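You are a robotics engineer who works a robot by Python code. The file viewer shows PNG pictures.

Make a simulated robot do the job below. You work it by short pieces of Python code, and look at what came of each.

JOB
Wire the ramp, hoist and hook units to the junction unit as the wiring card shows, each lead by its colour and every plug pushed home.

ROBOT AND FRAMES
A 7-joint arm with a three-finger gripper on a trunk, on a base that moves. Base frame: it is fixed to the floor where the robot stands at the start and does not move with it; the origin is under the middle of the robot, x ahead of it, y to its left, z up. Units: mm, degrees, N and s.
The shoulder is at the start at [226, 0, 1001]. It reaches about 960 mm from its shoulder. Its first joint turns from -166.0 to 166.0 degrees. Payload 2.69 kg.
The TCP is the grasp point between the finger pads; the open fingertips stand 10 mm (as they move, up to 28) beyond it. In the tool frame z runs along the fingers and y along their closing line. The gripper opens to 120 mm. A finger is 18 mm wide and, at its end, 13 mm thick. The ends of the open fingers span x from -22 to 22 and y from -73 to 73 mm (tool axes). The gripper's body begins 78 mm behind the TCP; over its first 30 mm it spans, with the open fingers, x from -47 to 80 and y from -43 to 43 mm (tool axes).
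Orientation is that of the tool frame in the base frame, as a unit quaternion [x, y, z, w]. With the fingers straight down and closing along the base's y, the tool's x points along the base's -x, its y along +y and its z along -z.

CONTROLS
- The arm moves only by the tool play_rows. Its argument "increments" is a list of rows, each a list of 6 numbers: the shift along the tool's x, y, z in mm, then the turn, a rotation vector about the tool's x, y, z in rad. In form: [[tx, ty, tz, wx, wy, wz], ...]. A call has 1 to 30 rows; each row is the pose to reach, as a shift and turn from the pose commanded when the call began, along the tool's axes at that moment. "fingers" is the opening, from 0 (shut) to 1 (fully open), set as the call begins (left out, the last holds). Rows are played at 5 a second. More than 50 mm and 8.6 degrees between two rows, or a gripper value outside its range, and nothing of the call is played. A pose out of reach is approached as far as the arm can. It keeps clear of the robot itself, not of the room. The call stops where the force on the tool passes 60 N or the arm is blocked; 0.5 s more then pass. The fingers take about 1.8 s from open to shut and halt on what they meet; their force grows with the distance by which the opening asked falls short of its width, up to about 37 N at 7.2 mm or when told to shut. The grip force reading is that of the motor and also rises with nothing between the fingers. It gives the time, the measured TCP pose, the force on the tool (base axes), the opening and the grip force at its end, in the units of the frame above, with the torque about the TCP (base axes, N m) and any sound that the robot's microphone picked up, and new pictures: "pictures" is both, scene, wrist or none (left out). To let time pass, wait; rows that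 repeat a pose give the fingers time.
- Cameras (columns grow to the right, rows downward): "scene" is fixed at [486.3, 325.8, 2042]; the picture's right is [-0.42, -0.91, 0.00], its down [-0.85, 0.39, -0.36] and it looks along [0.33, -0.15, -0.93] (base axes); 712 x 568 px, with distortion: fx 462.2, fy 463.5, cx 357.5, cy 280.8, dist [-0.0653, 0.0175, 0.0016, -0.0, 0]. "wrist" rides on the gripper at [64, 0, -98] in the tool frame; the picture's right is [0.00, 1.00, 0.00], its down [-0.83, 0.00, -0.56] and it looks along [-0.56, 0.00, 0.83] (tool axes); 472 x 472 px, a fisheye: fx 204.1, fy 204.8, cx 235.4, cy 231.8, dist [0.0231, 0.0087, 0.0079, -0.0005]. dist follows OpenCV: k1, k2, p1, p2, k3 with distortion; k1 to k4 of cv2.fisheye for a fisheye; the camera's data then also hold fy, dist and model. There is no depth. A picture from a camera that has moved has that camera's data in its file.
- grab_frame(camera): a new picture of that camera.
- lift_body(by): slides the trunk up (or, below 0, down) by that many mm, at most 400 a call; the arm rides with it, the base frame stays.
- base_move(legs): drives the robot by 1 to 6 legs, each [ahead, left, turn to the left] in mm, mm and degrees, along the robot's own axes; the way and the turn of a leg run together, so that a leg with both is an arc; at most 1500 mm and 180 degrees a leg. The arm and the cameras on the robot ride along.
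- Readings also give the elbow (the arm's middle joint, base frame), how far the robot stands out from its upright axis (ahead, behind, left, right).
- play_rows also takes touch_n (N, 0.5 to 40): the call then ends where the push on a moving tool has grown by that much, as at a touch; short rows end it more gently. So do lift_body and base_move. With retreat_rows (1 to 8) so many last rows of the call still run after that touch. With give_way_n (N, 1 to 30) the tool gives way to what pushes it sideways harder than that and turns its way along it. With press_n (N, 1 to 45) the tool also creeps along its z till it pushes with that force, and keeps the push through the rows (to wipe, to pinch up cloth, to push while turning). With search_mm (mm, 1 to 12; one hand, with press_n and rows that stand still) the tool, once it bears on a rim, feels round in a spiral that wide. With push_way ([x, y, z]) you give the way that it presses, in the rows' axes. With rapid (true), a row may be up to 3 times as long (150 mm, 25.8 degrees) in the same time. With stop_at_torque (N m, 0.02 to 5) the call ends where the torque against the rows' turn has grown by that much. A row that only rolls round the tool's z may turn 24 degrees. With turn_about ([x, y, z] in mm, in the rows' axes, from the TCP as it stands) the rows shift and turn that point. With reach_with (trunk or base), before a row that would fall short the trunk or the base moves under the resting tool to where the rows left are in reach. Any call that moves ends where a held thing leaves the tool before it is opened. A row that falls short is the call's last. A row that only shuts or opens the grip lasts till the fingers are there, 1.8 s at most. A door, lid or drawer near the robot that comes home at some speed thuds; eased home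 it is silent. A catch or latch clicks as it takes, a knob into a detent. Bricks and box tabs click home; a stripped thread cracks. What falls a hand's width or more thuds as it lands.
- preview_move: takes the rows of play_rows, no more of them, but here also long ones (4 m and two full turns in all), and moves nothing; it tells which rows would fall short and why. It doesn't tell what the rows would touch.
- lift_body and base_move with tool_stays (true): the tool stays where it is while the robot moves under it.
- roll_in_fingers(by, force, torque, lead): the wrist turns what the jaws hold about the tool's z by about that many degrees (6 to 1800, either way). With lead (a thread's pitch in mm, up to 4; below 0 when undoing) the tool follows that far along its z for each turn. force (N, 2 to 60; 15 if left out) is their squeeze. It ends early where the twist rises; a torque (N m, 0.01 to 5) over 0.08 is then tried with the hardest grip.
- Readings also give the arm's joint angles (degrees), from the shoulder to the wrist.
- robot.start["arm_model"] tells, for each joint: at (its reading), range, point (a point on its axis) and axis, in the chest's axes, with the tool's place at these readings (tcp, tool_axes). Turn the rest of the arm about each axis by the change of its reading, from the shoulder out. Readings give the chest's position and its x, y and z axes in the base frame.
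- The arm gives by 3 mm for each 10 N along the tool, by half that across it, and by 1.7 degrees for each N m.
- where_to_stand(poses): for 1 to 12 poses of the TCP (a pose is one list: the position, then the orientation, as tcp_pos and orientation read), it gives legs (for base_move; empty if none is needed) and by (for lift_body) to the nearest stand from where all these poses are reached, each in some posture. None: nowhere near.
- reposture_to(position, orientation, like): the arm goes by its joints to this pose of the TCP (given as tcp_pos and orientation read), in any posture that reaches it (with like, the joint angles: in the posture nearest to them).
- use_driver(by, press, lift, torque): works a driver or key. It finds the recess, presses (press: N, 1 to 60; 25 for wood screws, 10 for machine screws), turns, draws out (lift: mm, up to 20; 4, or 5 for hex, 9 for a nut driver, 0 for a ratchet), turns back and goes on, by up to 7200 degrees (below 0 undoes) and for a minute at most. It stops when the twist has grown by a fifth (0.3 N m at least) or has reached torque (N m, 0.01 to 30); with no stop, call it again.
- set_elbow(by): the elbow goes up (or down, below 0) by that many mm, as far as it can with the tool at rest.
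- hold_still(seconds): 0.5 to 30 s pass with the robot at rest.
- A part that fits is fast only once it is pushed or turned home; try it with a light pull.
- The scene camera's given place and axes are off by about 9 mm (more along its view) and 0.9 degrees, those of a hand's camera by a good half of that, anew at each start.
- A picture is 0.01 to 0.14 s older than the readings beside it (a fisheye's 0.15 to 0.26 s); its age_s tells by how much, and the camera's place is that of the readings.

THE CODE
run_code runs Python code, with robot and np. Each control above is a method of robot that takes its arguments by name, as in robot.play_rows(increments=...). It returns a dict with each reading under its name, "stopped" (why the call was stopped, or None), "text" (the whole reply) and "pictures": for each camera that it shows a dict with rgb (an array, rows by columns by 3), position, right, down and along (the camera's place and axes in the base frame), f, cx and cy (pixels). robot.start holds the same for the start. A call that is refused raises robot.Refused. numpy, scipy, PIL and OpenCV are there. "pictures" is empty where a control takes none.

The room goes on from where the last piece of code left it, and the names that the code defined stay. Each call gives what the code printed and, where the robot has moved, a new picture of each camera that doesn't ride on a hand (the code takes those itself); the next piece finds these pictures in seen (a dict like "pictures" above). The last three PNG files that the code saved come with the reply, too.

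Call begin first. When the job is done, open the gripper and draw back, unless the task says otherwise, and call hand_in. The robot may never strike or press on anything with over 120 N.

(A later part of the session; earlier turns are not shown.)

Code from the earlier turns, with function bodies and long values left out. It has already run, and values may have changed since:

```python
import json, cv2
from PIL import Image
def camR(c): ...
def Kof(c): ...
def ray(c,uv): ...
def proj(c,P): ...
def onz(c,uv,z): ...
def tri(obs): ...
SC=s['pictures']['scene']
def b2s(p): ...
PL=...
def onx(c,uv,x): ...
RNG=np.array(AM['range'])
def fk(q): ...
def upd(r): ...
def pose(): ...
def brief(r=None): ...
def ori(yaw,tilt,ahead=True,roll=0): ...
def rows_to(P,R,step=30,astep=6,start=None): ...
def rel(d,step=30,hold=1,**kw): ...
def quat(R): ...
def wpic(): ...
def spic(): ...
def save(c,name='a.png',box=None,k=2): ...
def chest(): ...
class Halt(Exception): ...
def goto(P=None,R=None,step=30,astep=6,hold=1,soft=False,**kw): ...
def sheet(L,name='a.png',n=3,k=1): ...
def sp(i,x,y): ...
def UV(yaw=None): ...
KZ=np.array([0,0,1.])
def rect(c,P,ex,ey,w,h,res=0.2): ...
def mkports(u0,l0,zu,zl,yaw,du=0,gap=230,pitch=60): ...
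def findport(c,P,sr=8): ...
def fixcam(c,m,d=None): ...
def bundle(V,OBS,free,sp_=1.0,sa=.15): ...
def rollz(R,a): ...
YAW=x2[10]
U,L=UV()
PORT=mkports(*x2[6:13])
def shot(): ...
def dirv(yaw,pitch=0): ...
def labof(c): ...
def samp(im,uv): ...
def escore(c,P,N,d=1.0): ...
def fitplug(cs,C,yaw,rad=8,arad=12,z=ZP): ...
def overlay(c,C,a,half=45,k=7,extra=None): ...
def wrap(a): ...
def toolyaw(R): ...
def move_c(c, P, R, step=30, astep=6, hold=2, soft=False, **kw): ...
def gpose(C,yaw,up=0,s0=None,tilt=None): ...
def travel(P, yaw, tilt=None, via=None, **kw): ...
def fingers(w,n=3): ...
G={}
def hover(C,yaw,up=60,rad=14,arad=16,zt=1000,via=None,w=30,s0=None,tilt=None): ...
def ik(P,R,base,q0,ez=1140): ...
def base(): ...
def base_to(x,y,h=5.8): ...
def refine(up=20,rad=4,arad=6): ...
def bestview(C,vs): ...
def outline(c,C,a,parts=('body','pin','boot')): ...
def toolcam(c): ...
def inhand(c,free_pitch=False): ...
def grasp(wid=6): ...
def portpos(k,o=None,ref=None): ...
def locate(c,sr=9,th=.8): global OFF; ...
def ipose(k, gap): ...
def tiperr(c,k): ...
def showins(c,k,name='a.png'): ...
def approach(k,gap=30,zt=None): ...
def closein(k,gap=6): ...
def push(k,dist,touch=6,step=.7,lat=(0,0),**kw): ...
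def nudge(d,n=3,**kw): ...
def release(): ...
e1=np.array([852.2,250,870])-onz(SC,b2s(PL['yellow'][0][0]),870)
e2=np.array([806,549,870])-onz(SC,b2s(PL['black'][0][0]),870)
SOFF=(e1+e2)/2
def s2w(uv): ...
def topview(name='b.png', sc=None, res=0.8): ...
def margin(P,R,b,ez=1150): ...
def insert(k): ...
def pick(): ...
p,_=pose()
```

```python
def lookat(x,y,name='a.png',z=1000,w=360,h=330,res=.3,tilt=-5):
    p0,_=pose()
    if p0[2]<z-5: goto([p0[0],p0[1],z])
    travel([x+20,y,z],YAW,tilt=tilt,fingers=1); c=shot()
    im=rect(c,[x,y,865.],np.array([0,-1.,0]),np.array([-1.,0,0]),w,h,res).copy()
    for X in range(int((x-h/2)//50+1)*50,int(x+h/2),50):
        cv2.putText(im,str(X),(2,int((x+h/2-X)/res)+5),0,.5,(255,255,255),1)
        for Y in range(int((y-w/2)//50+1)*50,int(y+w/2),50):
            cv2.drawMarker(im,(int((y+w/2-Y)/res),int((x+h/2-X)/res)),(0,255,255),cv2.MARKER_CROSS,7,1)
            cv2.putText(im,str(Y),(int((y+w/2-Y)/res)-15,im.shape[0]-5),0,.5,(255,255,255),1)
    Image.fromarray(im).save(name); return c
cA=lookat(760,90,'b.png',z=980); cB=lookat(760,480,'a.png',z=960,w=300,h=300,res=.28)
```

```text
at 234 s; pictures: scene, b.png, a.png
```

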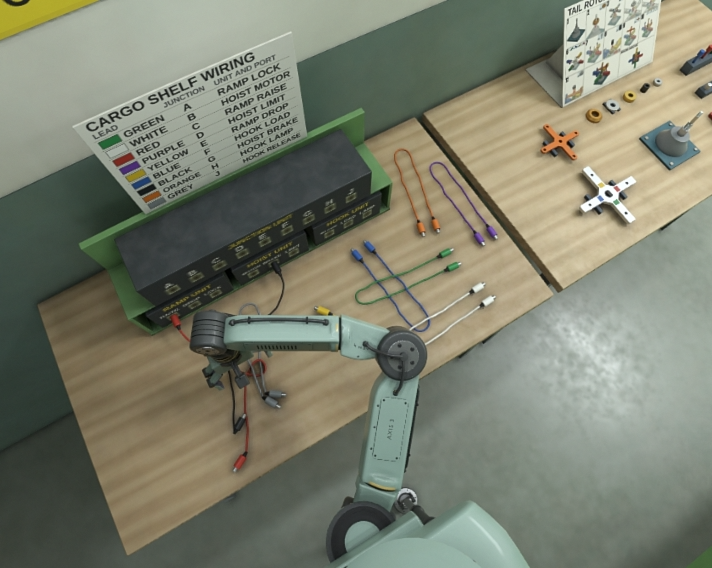

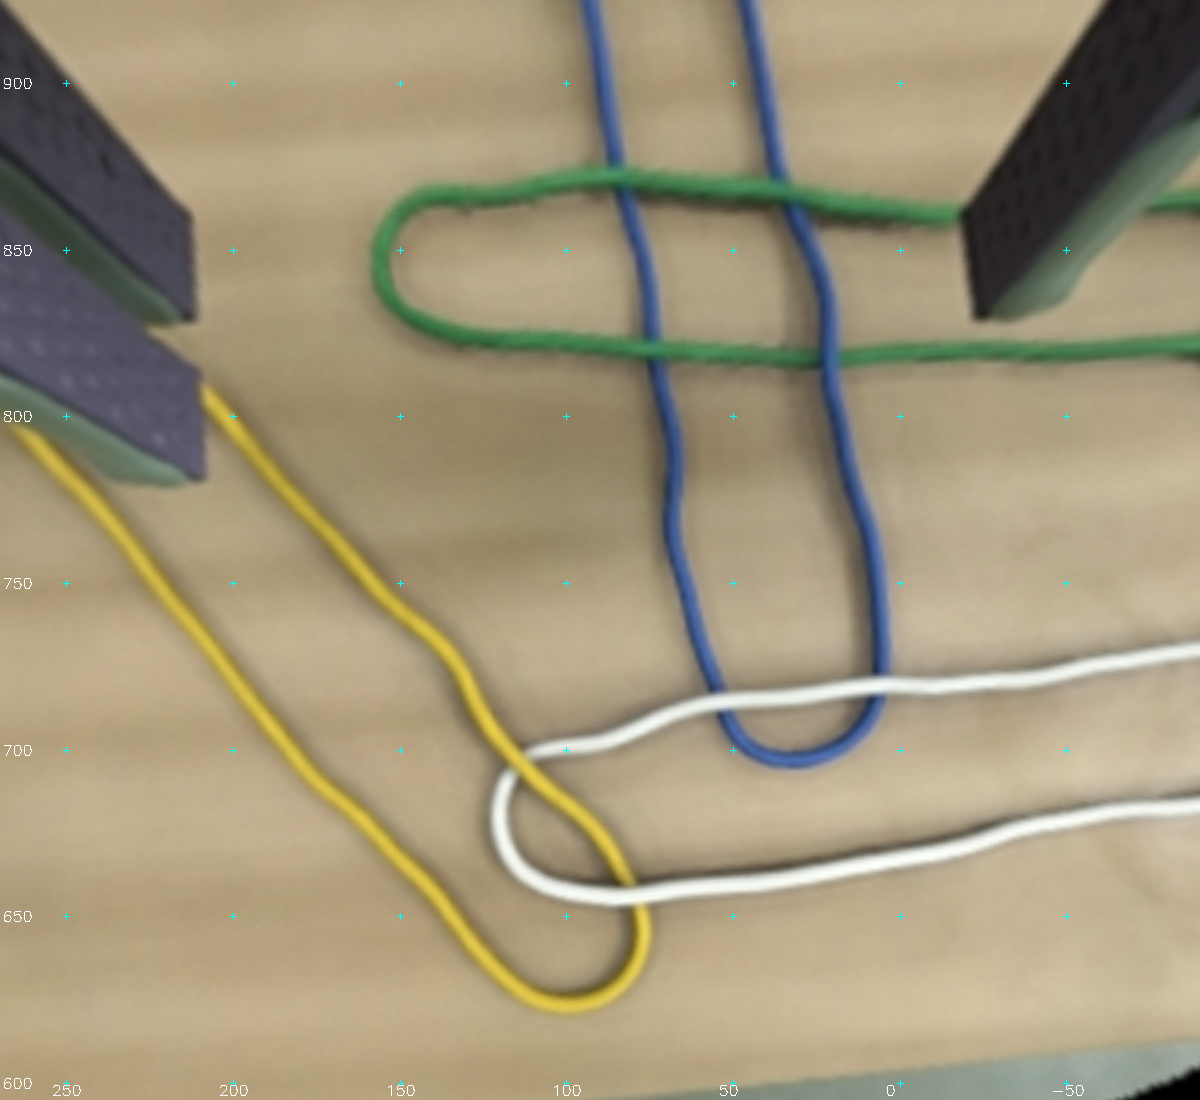

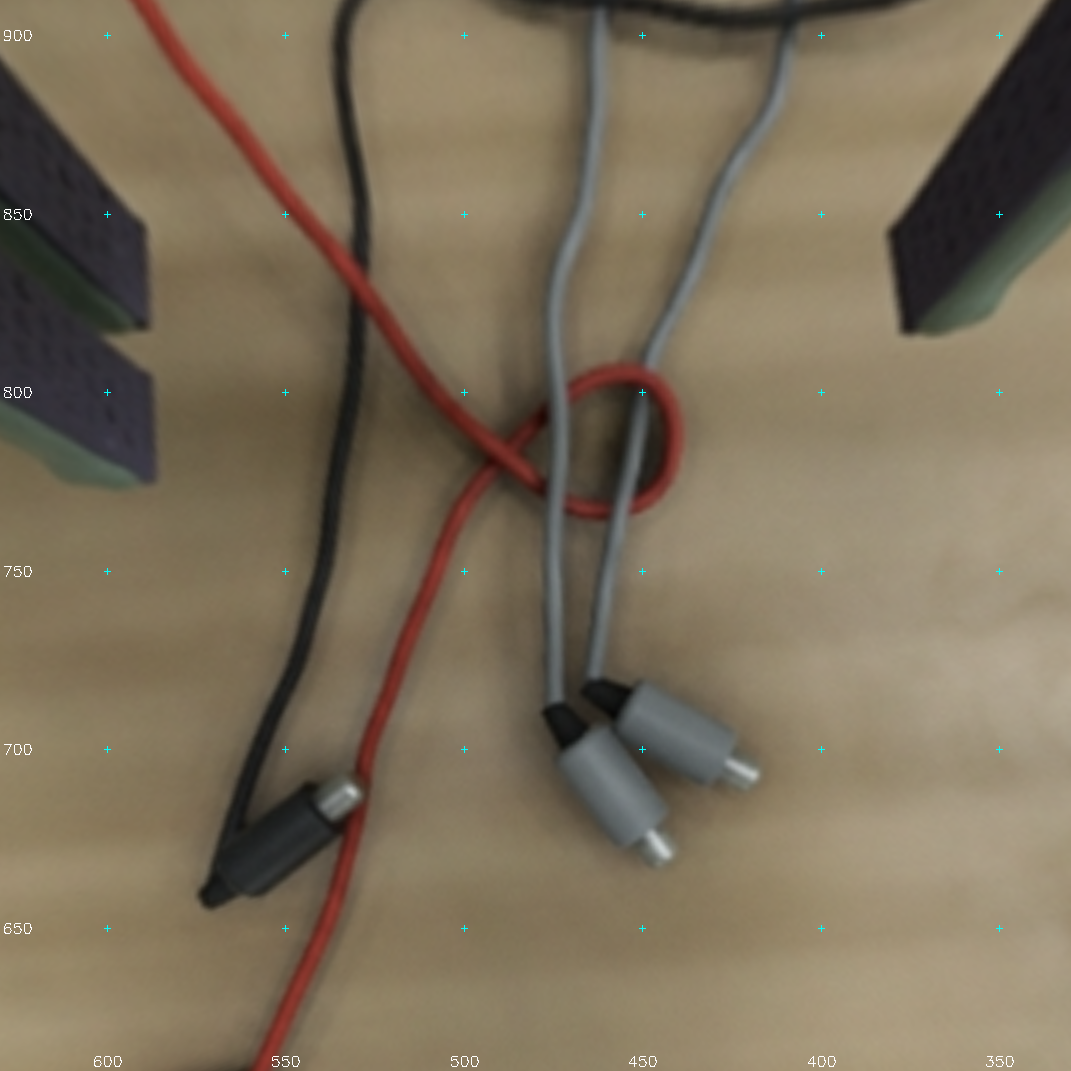

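```python
def down_touch(D,n=2.5):
    R=pose()[1]; dn=R.T@np.array([0,0,-1.])
    dist=list(np.arange(4,D-3,4))+list(np.arange(max(.75,D-3),D+3.1,.75))
    return upd(robot.play_rows(increments=[list(map(float,np.r_[dn*d,0,0,0])) for d in dist],touch_n=n))
def cable_hover(x,y,yaw,w=20,zt=980):
    p0,_=pose()
    if p0[2]<zt-5: goto([p0[0],p0[1],zt])
    travel([x,y,zt],yaw,tilt=0,fingers=w/120); goto([x,y,915],ori(yaw,0,False),hold=2)
    c=shot(); G['c']=c; G['cg']=(x,y,yaw)
    f=dirv(yaw); l=dirv(yaw+90)
    im=rect(c,[x,y,863.5],-l,-f,140,140,.2).copy()
    for sg,h in((1,22),(-1,9)):
        cv2.rectangle(im,(int(350-sg*w/2/.2),int(350-h/.2)),(int(350-sg*(w/2+13)/.2),int(350+h/.2)),(0,255,255),1)
    Image.fromarray(np.hstack([cv2.resize(c['rgb'],(700,700),interpolation=cv2.INTER_CUBIC),im])).save('a.png'); brief()
def cable_grab(dl=0,df=0):
    x,y,yaw=G['cg']; c=G['c']; P=np.array([x,y,c['p2'][2]])+dirv(yaw+90)*dl+dirv(yaw)*df
    move_c(c,P,ori(yaw,0,False),hold=1)
    down_touch(pose()[0][2]-888); brief(); fingers(9); down_touch(2); fingers(0,5); brief()
cable_hover(850,432,-22)
```

```text
t 237.6 p [850.1, 432.9, 912.6] F [0.2, -0.1, 0.2] T [0.0, -0.02, -0.01] w 20.3 gf 0.1 stop None
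   q [50.7, 108.2, -87.2, 100.6, 108.4, -89.5, 78.1] elb [619.2, 154.3, 1137.9] []
at 238 s; pictures: scene, a.png
```

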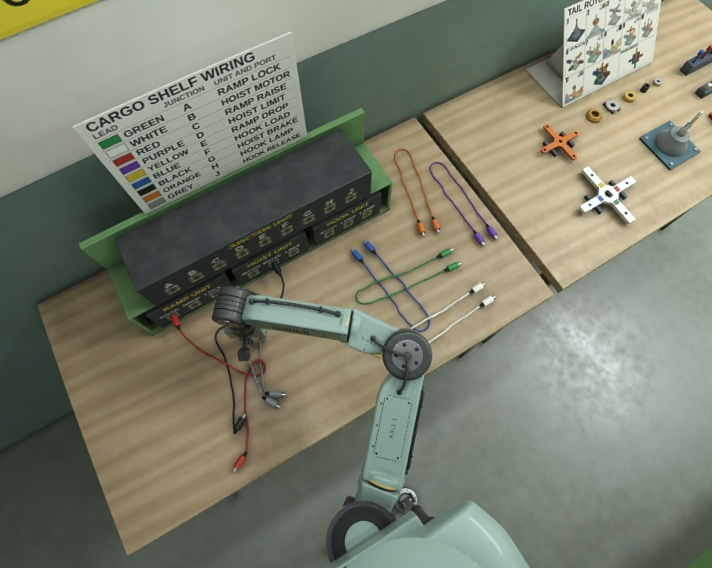

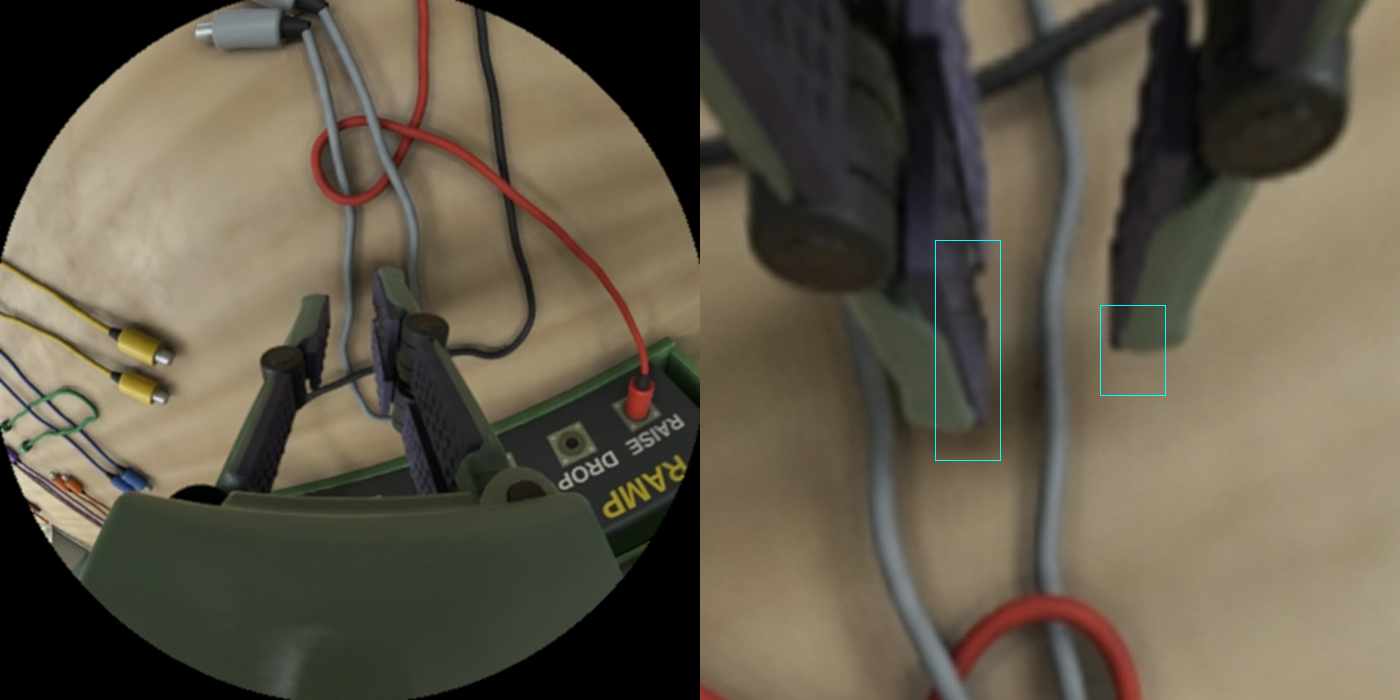

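```python
cable_grab()
S=[]
for dz in (40,50,50):
    rel([-5,-8,dz],step=8,touch_n=4); S.append(shot()); brief()
sheet(S)
```

```text
t 240.8 p [851.2, 430.8, 888.7] F [-0.2, -0.1, 0.2] T [0.01, 0.0, 0.01] w 20.3 gf 0.0 stop stopped in row 12: the force on the tool changed by as much as was asked; the commanded pose now lies on the row's line, as far along as the tool got
   q [51.0, 106.3, -89.5, 101.8, 106.2, -86.9, 77.8] elb [619.5, 149.0, 1131.7] []
t 245.1 p [850.7, 430.8, 889.4] F [0.4, 0.2, 2.5] T [0.01, -0.02, -0.01] w 3.9 gf 36.9 stop None
   q [51.1, 106.3, -89.4, 101.9, 106.1, -87.0, 77.9] elb [621.9, 148.8, 1131.8] []
t 247.8 p [846.6, 423.8, 926.2] F [0.2, -0.5, -0.3] T [0.0, 0.05, 0.02] w 3.9 gf 37.4 stop None
   q [52.5, 108.3, -85.3, 101.2, 109.0, -90.5, 76.9] elb [613.4, 146.2, 1142.8] []
t 250.8 p [842.8, 414.6, 976.6] F [-0.6, 0.4, -0.8] T [-0.01, -0.01, -0.01] w 3.9 gf 37.1 stop None
   q [53.7, 111.5, -81.1, 98.9, 112.7, -94.6, 75.2] elb [604.6, 145.8, 1166.9] []
t 253.7 p [837.0, 406.2, 1026.3] F [-0.2, -1.0, -0.2] T [0.0, -0.04, -0.01] w 3.9 gf 37.1 stop None
   q [54.6, 114.9, -77.1, 95.5, 116.4, -99.0, 73.3] elb [593.5, 148.4, 1190.6] []
at 254 s; pictures: scene, a.png
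```

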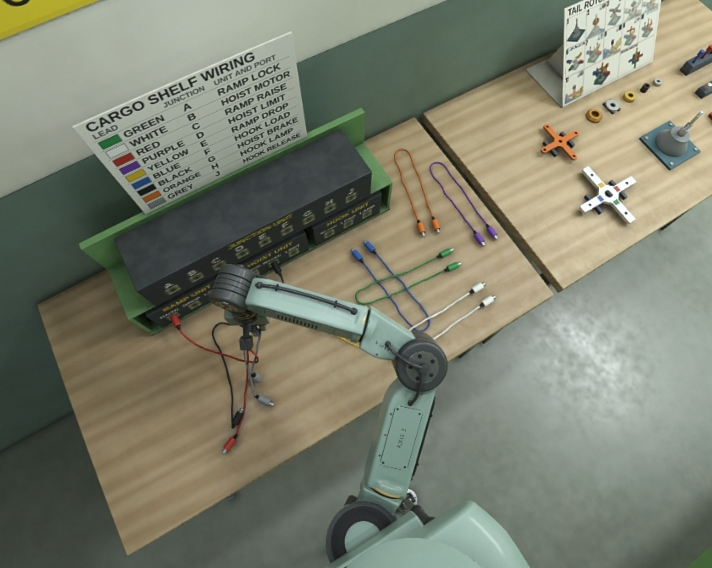

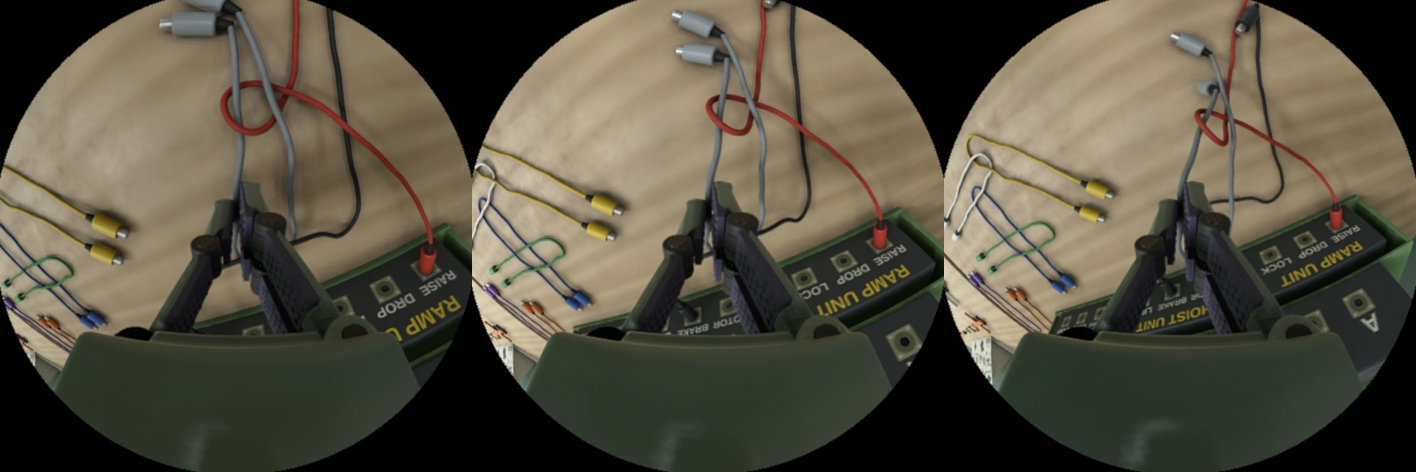

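```python
S=[]
goto([830,400,1050],ori(-22,30,False),step=8,astep=3,touch_n=4); S.append(shot()); brief()
goto([825,400,1100],ori(-22,50,False),step=8,astep=3,touch_n=4); S.append(shot()); brief()
sheet(S,n=2,k=1.5); topview()
```

```text
t 257.0 p [830.4, 399.5, 1052.2] F [-0.6, -0.6, 0.1] T [0.01, -0.01, 0.03] w 3.9 gf 37.4 stop None
   q [60.1, 113.1, -66.6, 117.0, 91.0, -98.2, 86.9] elb [570.7, 125.6, 1186.6] []
t 260.3 p [823.2, 400.4, 1097.9] F [0.4, 0.8, -0.5] T [0.02, 0.01, 0.0] w 3.9 gf 36.4 stop None
   q [61.9, 115.9, -62.3, 126.7, 76.8, -100.6, 93.5] elb [555.0, 125.8, 1201.3] []
at 261 s; pictures: scene, a.png, b.png
```

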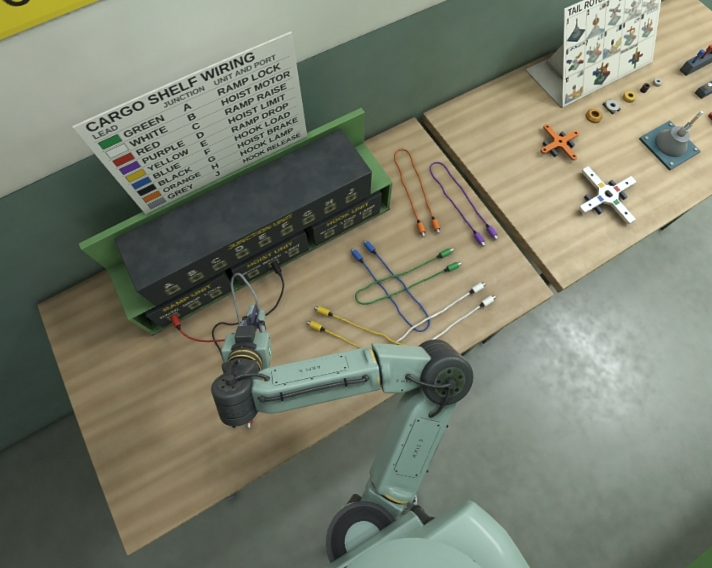

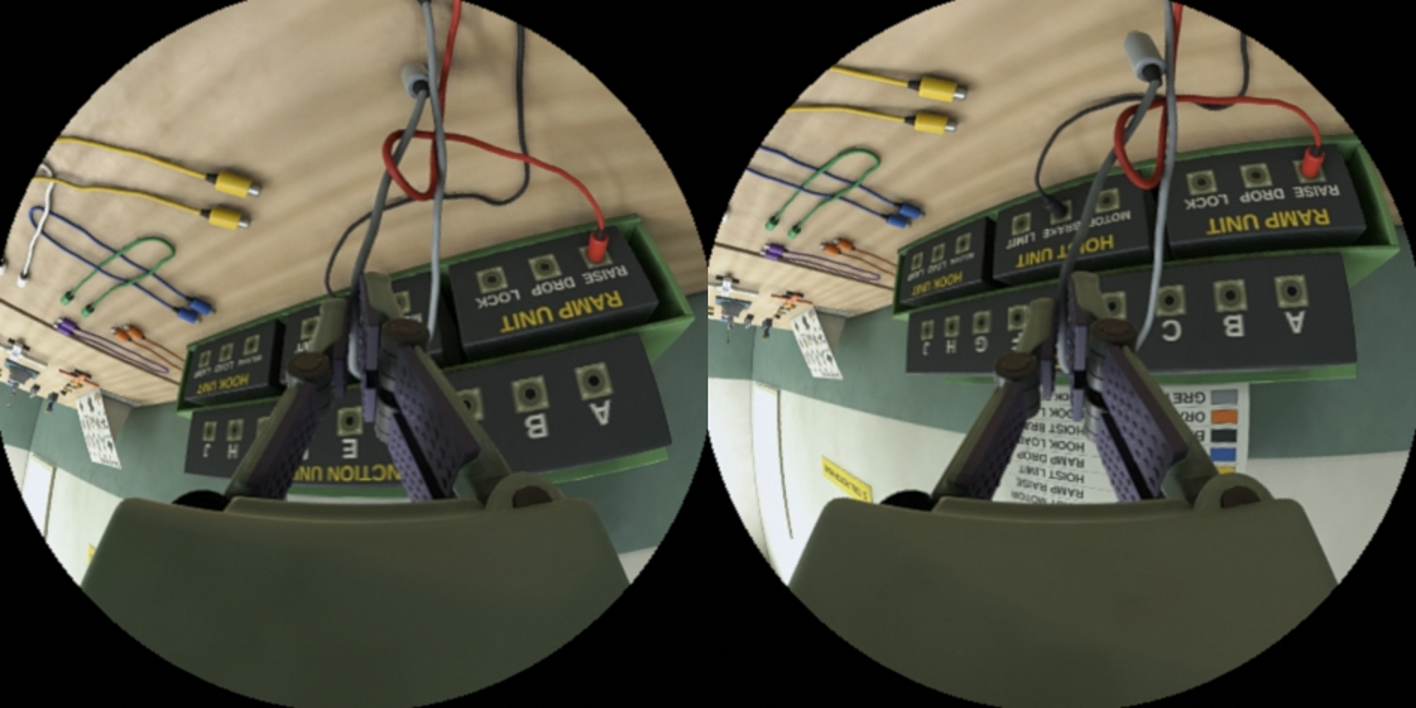

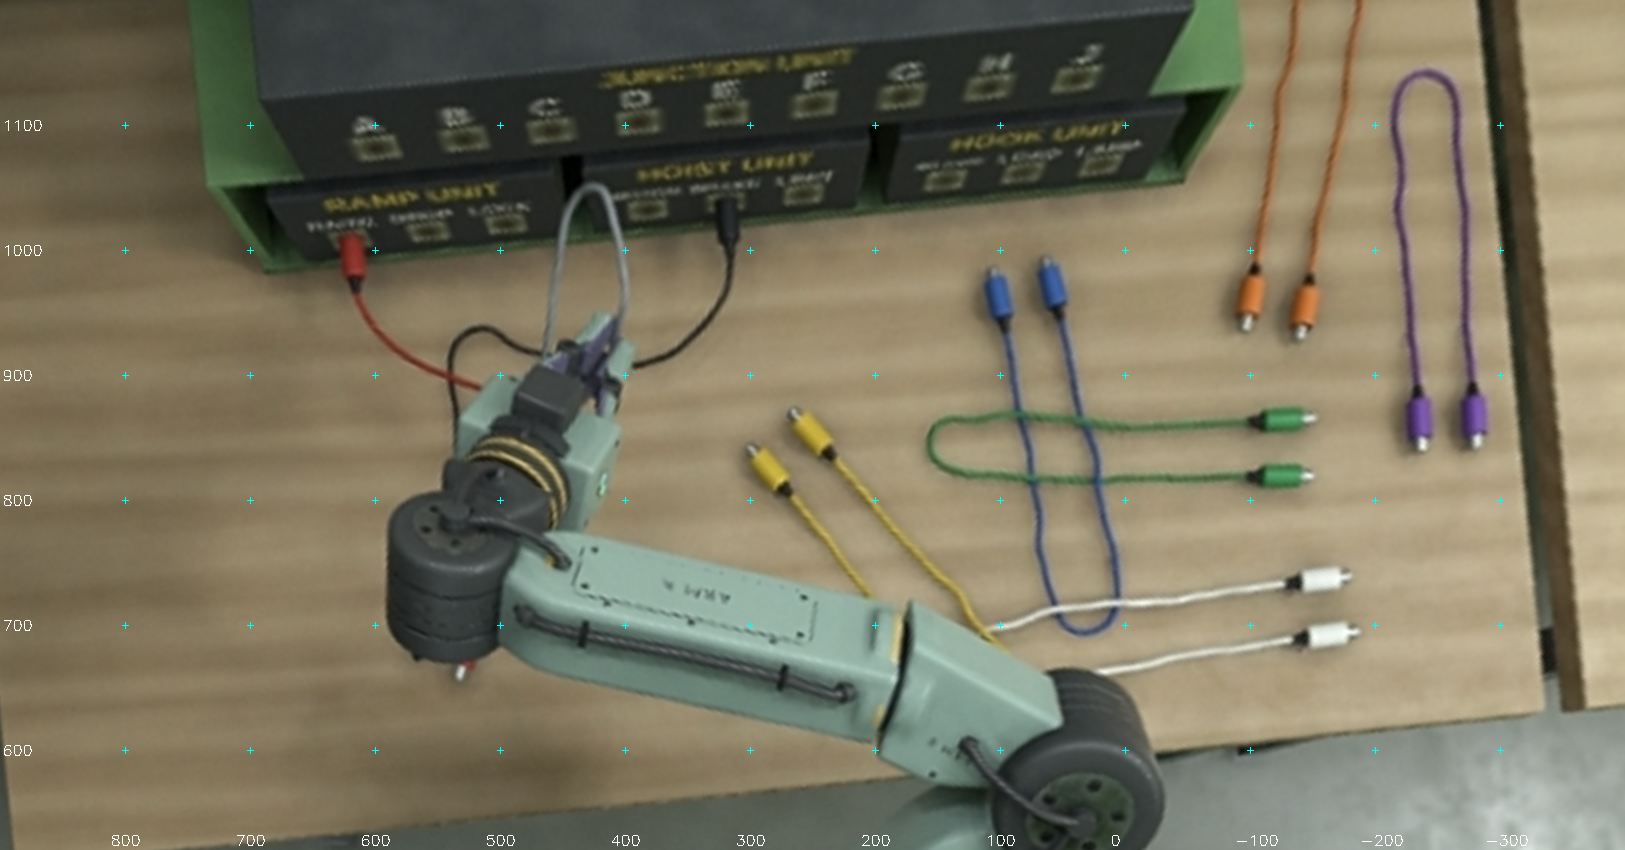

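```python
S=[]
for P in ([830,370,1140],[835,330,1175],[840,290,1200]):
    goto(P,ori(-22,50,False),step=8,astep=3,touch_n=3,soft=True); S.append(shot()); brief()
sheet(S,n=3,k=1)
```

```text
t 264.6 p [831.0, 371.1, 1141.4] F [-0.1, -0.1, 0.0] T [-0.01, -0.04, 0.01] w 3.9 gf 37.0 stop None
   q [65.4, 115.4, -57.1, 121.9, 78.3, -101.3, 85.2] elb [537.7, 112.0, 1201.9] []
t 268.0 p [833.5, 329.9, 1173.8] F [0.3, 0.3, -0.5] T [-0.01, 0.01, 0.01] w 3.9 gf 36.9 stop None
   q [70.2, 114.4, -52.6, 117.8, 79.4, -101.0, 76.7] elb [516.9, 95.2, 1198.6] []
t 271.4 p [840.8, 288.1, 1199.9] F [-0.3, -0.1, -0.6] T [0.02, 0.03, 0.03] w 3.9 gf 37.3 stop None
   q [73.6, 113.1, -50.2, 113.3, 79.8, -100.3, 69.0] elb [498.5, 81.9, 1190.9] []
at 272 s; pictures: scene, a.png
```

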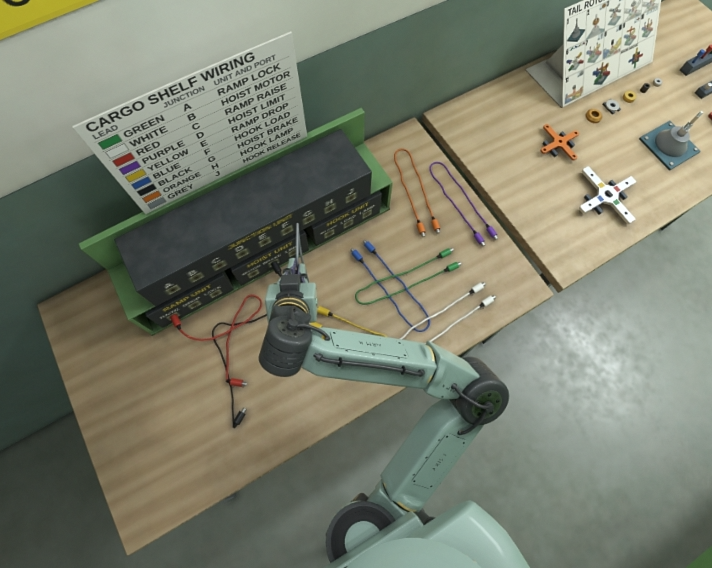

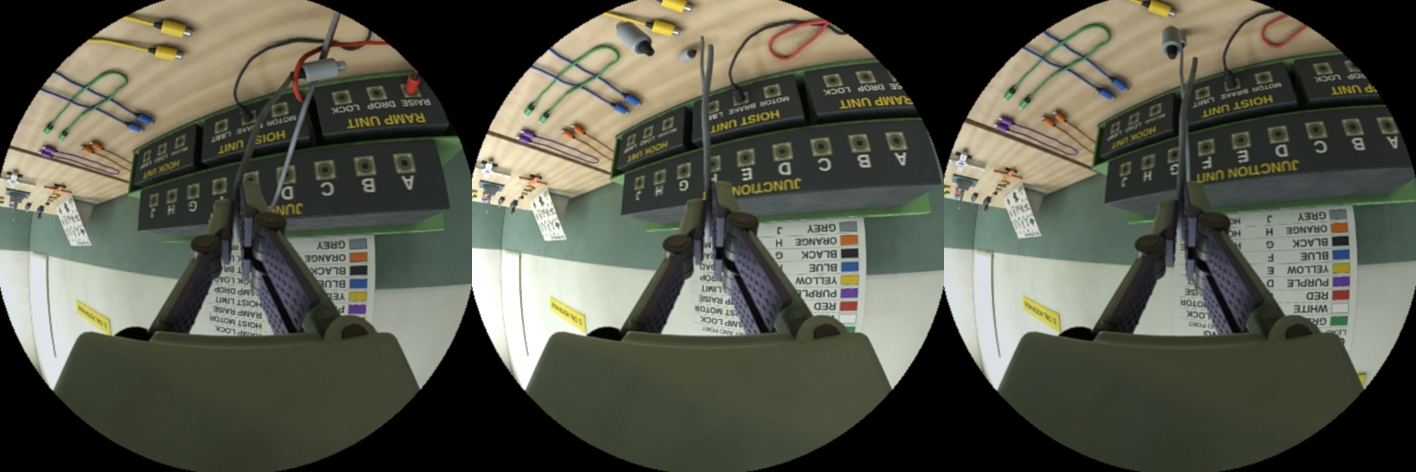

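```python
goto([800,400,1230],ori(-10,55,False),step=15); goto([730,790,1230],ori(6,55,False),step=15); brief(); S=[shot()]
goto([750,800,1120],ori(6,50,False),step=8,touch_n=4,soft=True); S.append(shot())
goto([800,810,1020],ori(6,30,False),step=8,astep=3,touch_n=4,soft=True); S.append(shot())
goto([860,820,900],ori(6,0,False),step=8,astep=3,touch_n=4,soft=True); S.append(shot()); brief()
sheet(S,n=4,k=.8)
```

```text
t 282.8 p [729.8, 790.3, 1230.2] F [-0.2, 0.4, 0.3] T [0.01, 0.02, 0.01] w 3.9 gf 36.9 stop None
   q [-2.6, 124.3, -68.8, 91.5, 68.1, -112.0, 84.9] elb [636.7, 446.2, 1242.8] []
t 302.1 p [859.9, 820.1, 899.5] F [0.4, 0.2, -0.5] T [0.02, -0.02, -0.01] w 3.9 gf 36.7 stop None
   q [-12.0, 93.6, -75.9, 49.1, 83.1, -102.9, 60.2] elb [687.2, 512.7, 1055.7] []
at 302 s; pictures: scene, a.png
```

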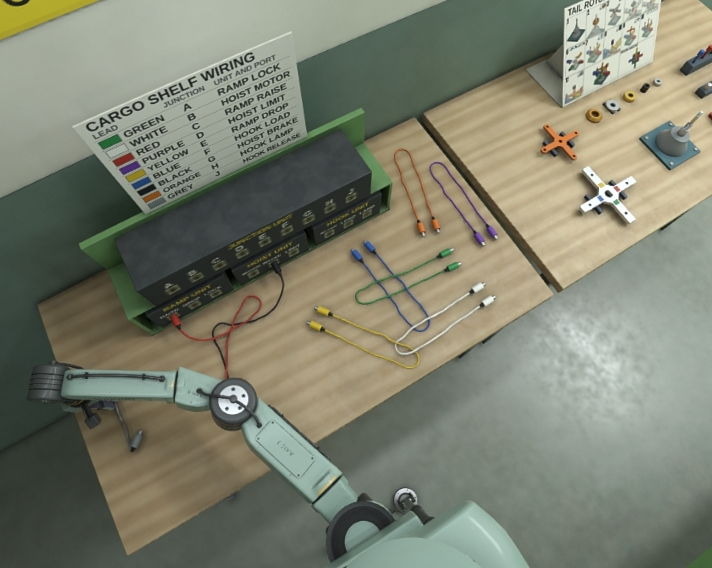

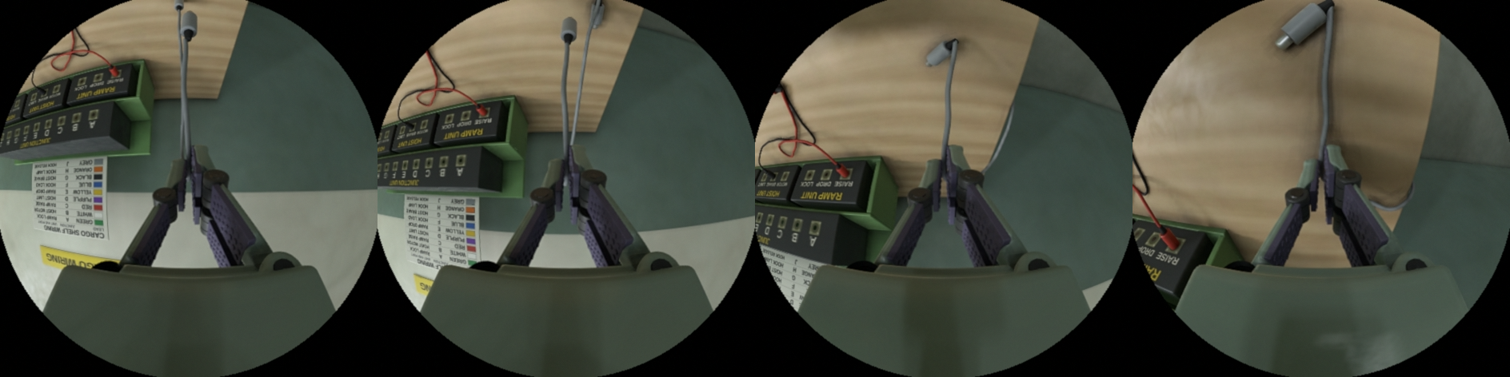

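```python
sheet(S[1:],n=3,k=1); sc=spic(); save(sc,'b.png',box=(0,300,260,568),k=4)
```

```text
at 302 s; pictures: a.png, b.png
```

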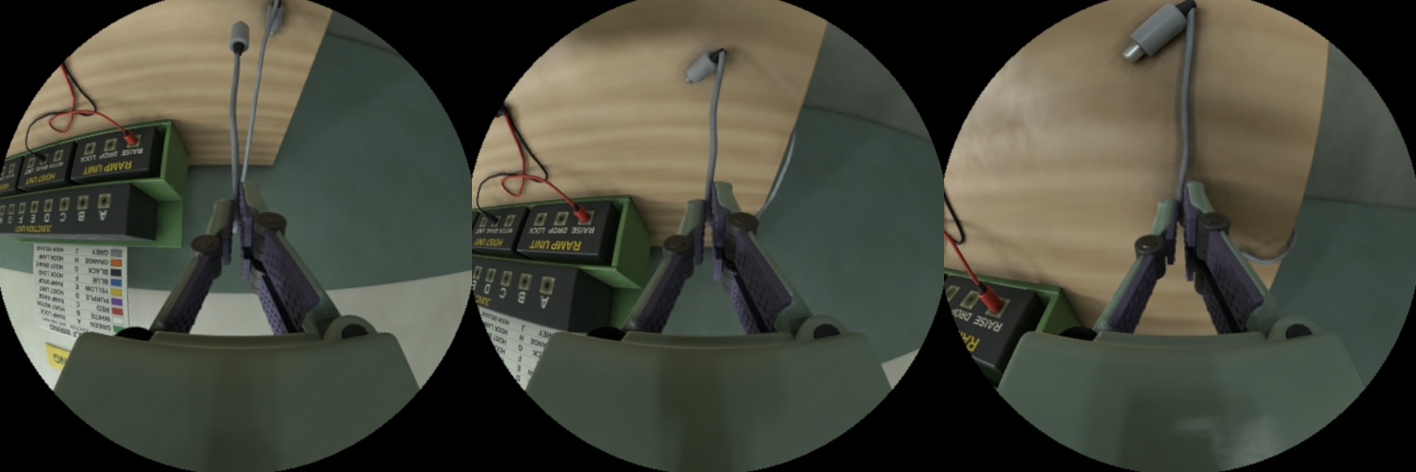

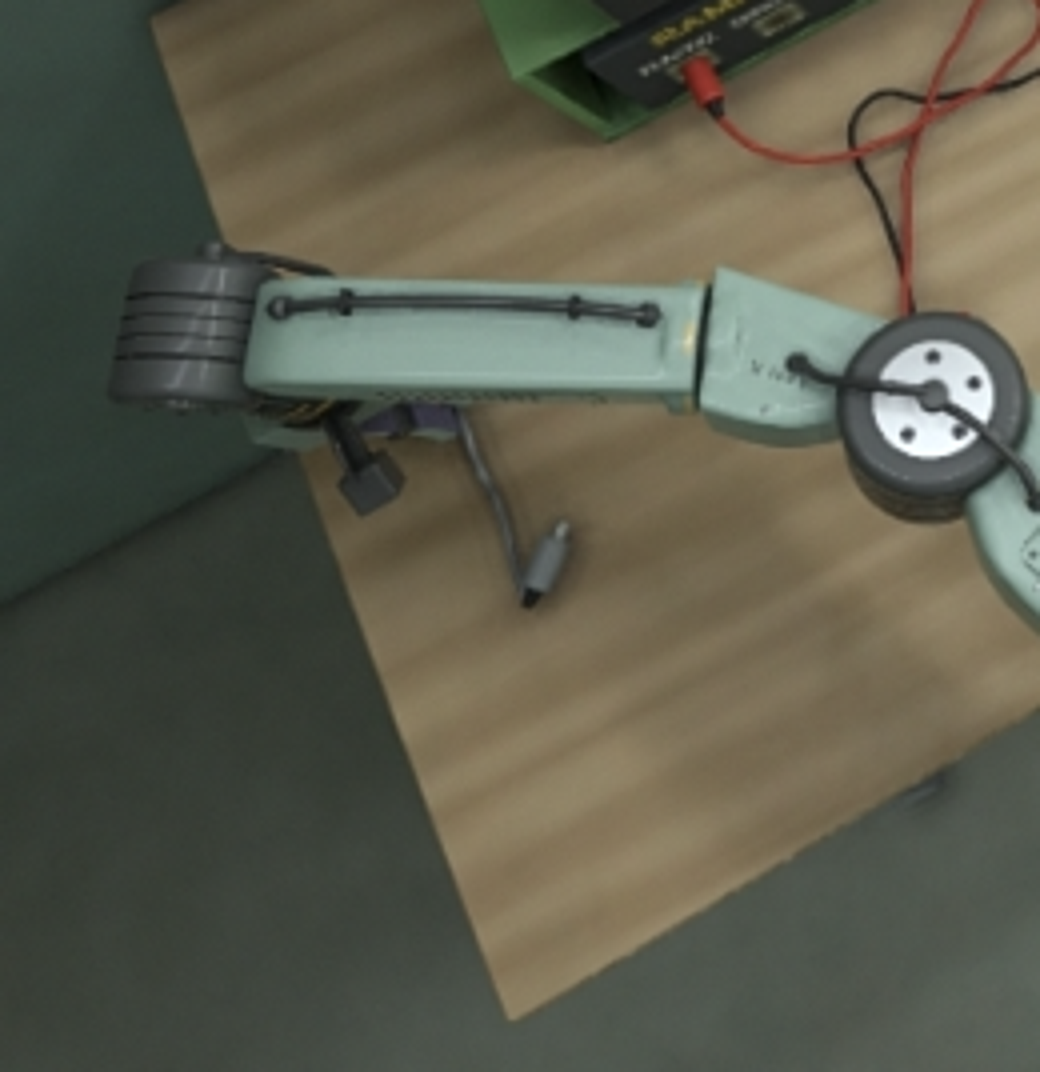

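```python
S=[]
goto([850,830,1020],ori(6,20,False),step=8,astep=3,touch_n=3); S.append(shot())
goto([820,830,1140],ori(6,45,False),step=8,astep=3,touch_n=3); S.append(shot())
goto([790,810,1250],ori(6,58,False),step=8,astep=3,touch_n=3); S.append(shot()); brief()
sheet(S,n=3,k=1)
```

```text
t 320.6 p [790.9, 810.6, 1251.4] F [0.7, 0.6, -1.2] T [-0.03, 0.03, 0.02] w 3.9 gf 37.1 stop None
   q [-6.1, 121.1, -69.8, 80.9, 58.2, -108.1, 75.0] elb [644.2, 464.1, 1225.0] []
at 321 s; pictures: scene, a.png
```

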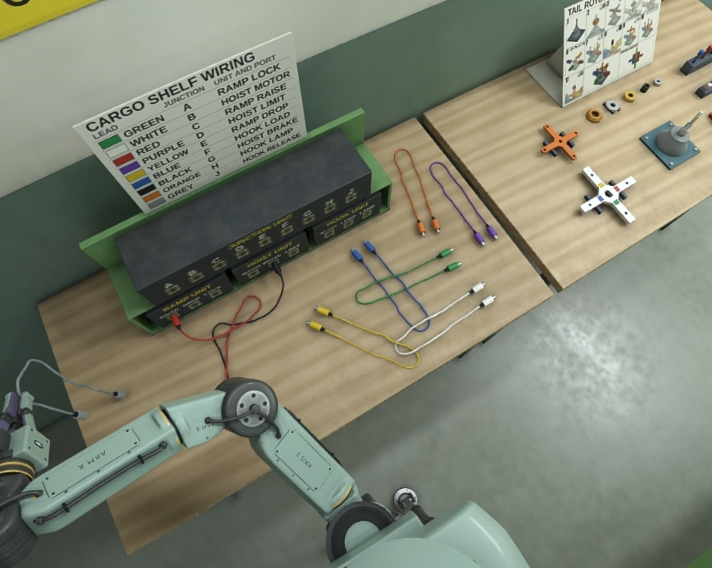

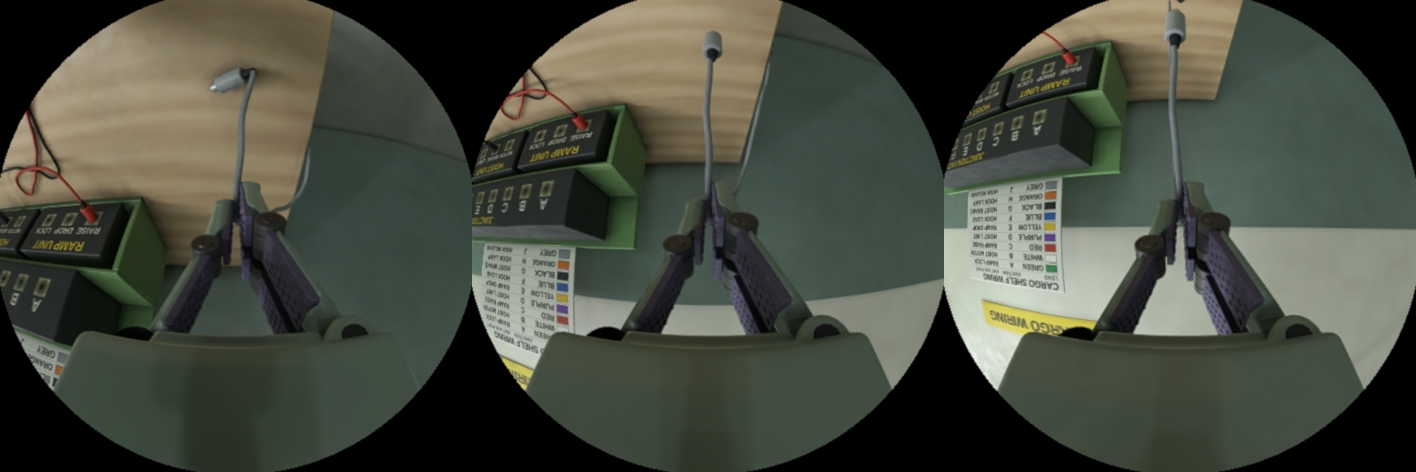

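```python
S=[]
goto([990,780,1240],ori(6,55,False),step=12); upd(robot.hold_still(seconds=2)); S.append(shot())
goto([990,780,1150],ori(6,50,False),step=8,touch_n=4); S.append(shot())
goto([800,765,1070],ori(6,30,False),step=10,astep=3,touch_n=4); S.append(shot())
goto([740,760,1020],ori(6,15,False),step=10,astep=3,touch_n=4); S.append(shot()); brief()
sheet(S,n=2,k=1.3)
```

```text
t 348.9 p [739.9, 759.3, 1020.9] F [0.6, -0.4, 0.8] T [-0.02, -0.01, -0.01] w 3.9 gf 37.2 stop None
   q [5.0, 106.2, -72.8, 92.8, 92.4, -105.5, 88.4] elb [696.2, 404.9, 1139.7] []
at 349 s; pictures: scene, a.png
```

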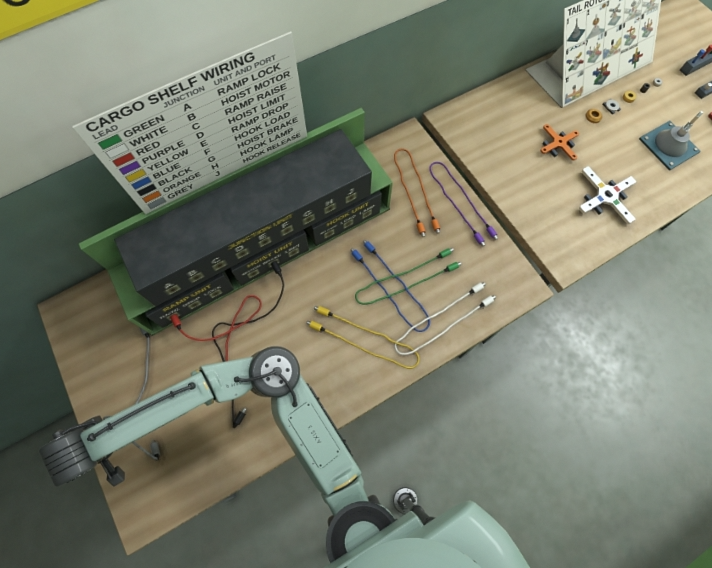

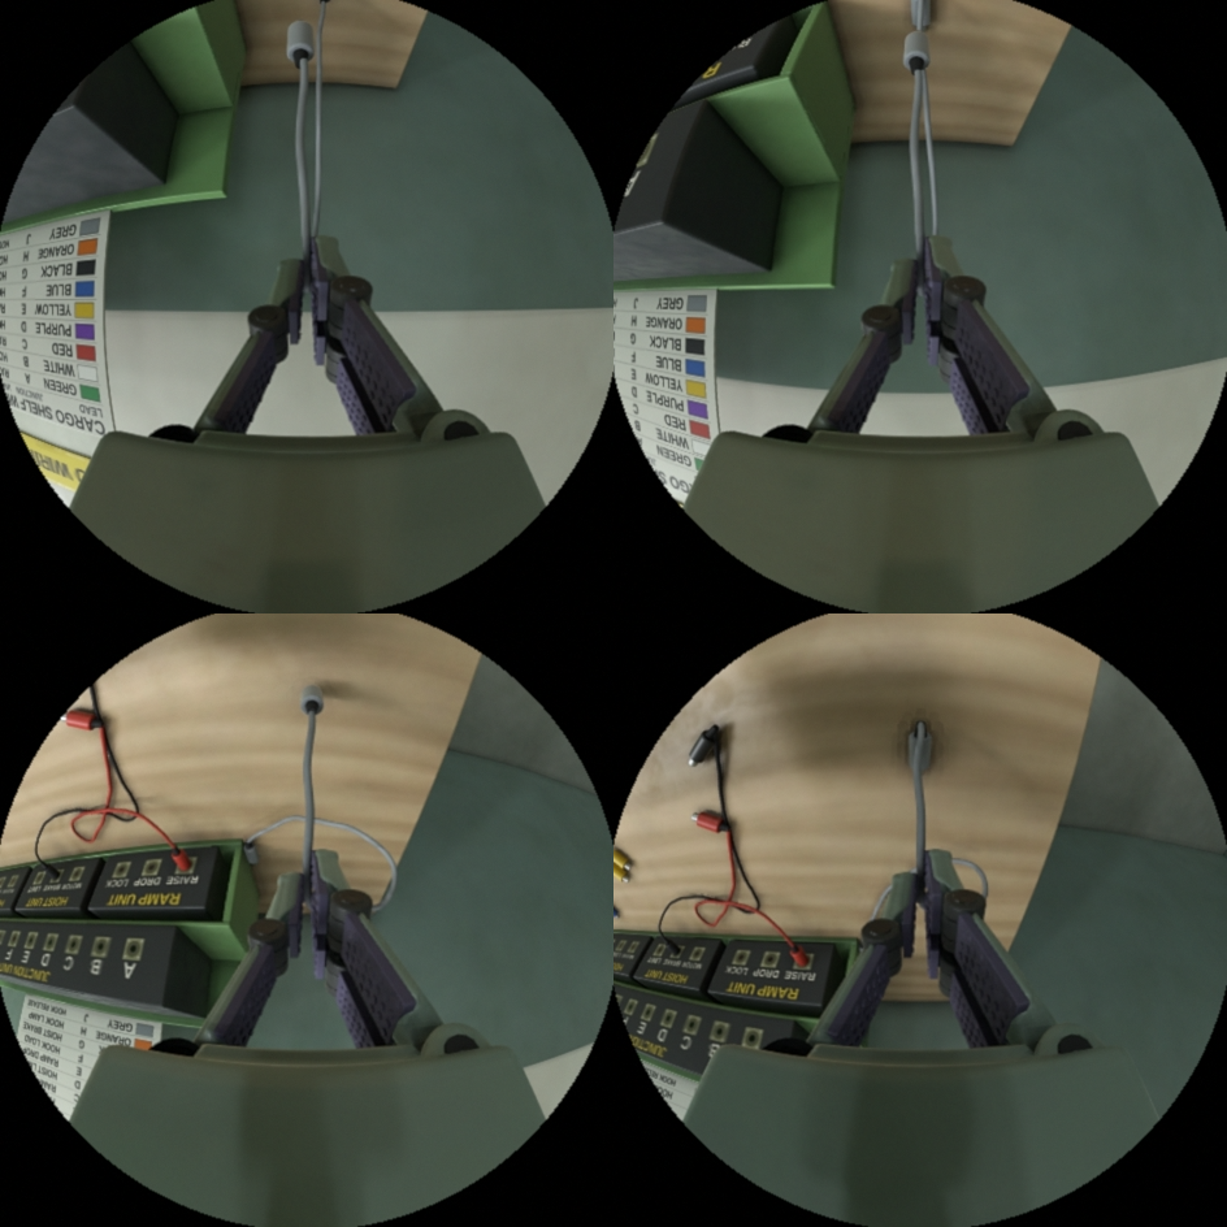

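```python
goto([705,690,960],ori(-30,5,False),step=8,astep=3,touch_n=4)
goto([700,660,897],ori(-60,0,False),step=6,astep=3,touch_n=4,soft=True); fingers(24); rel([0,0,90],step=15)
cA=lookat(790,640,'a.png',z=1020,w=480,h=440,res=.4)
travel([750,150,1030],YAW); topview()
```

```text
at 368 s; pictures: scene, a.png, b.png
```

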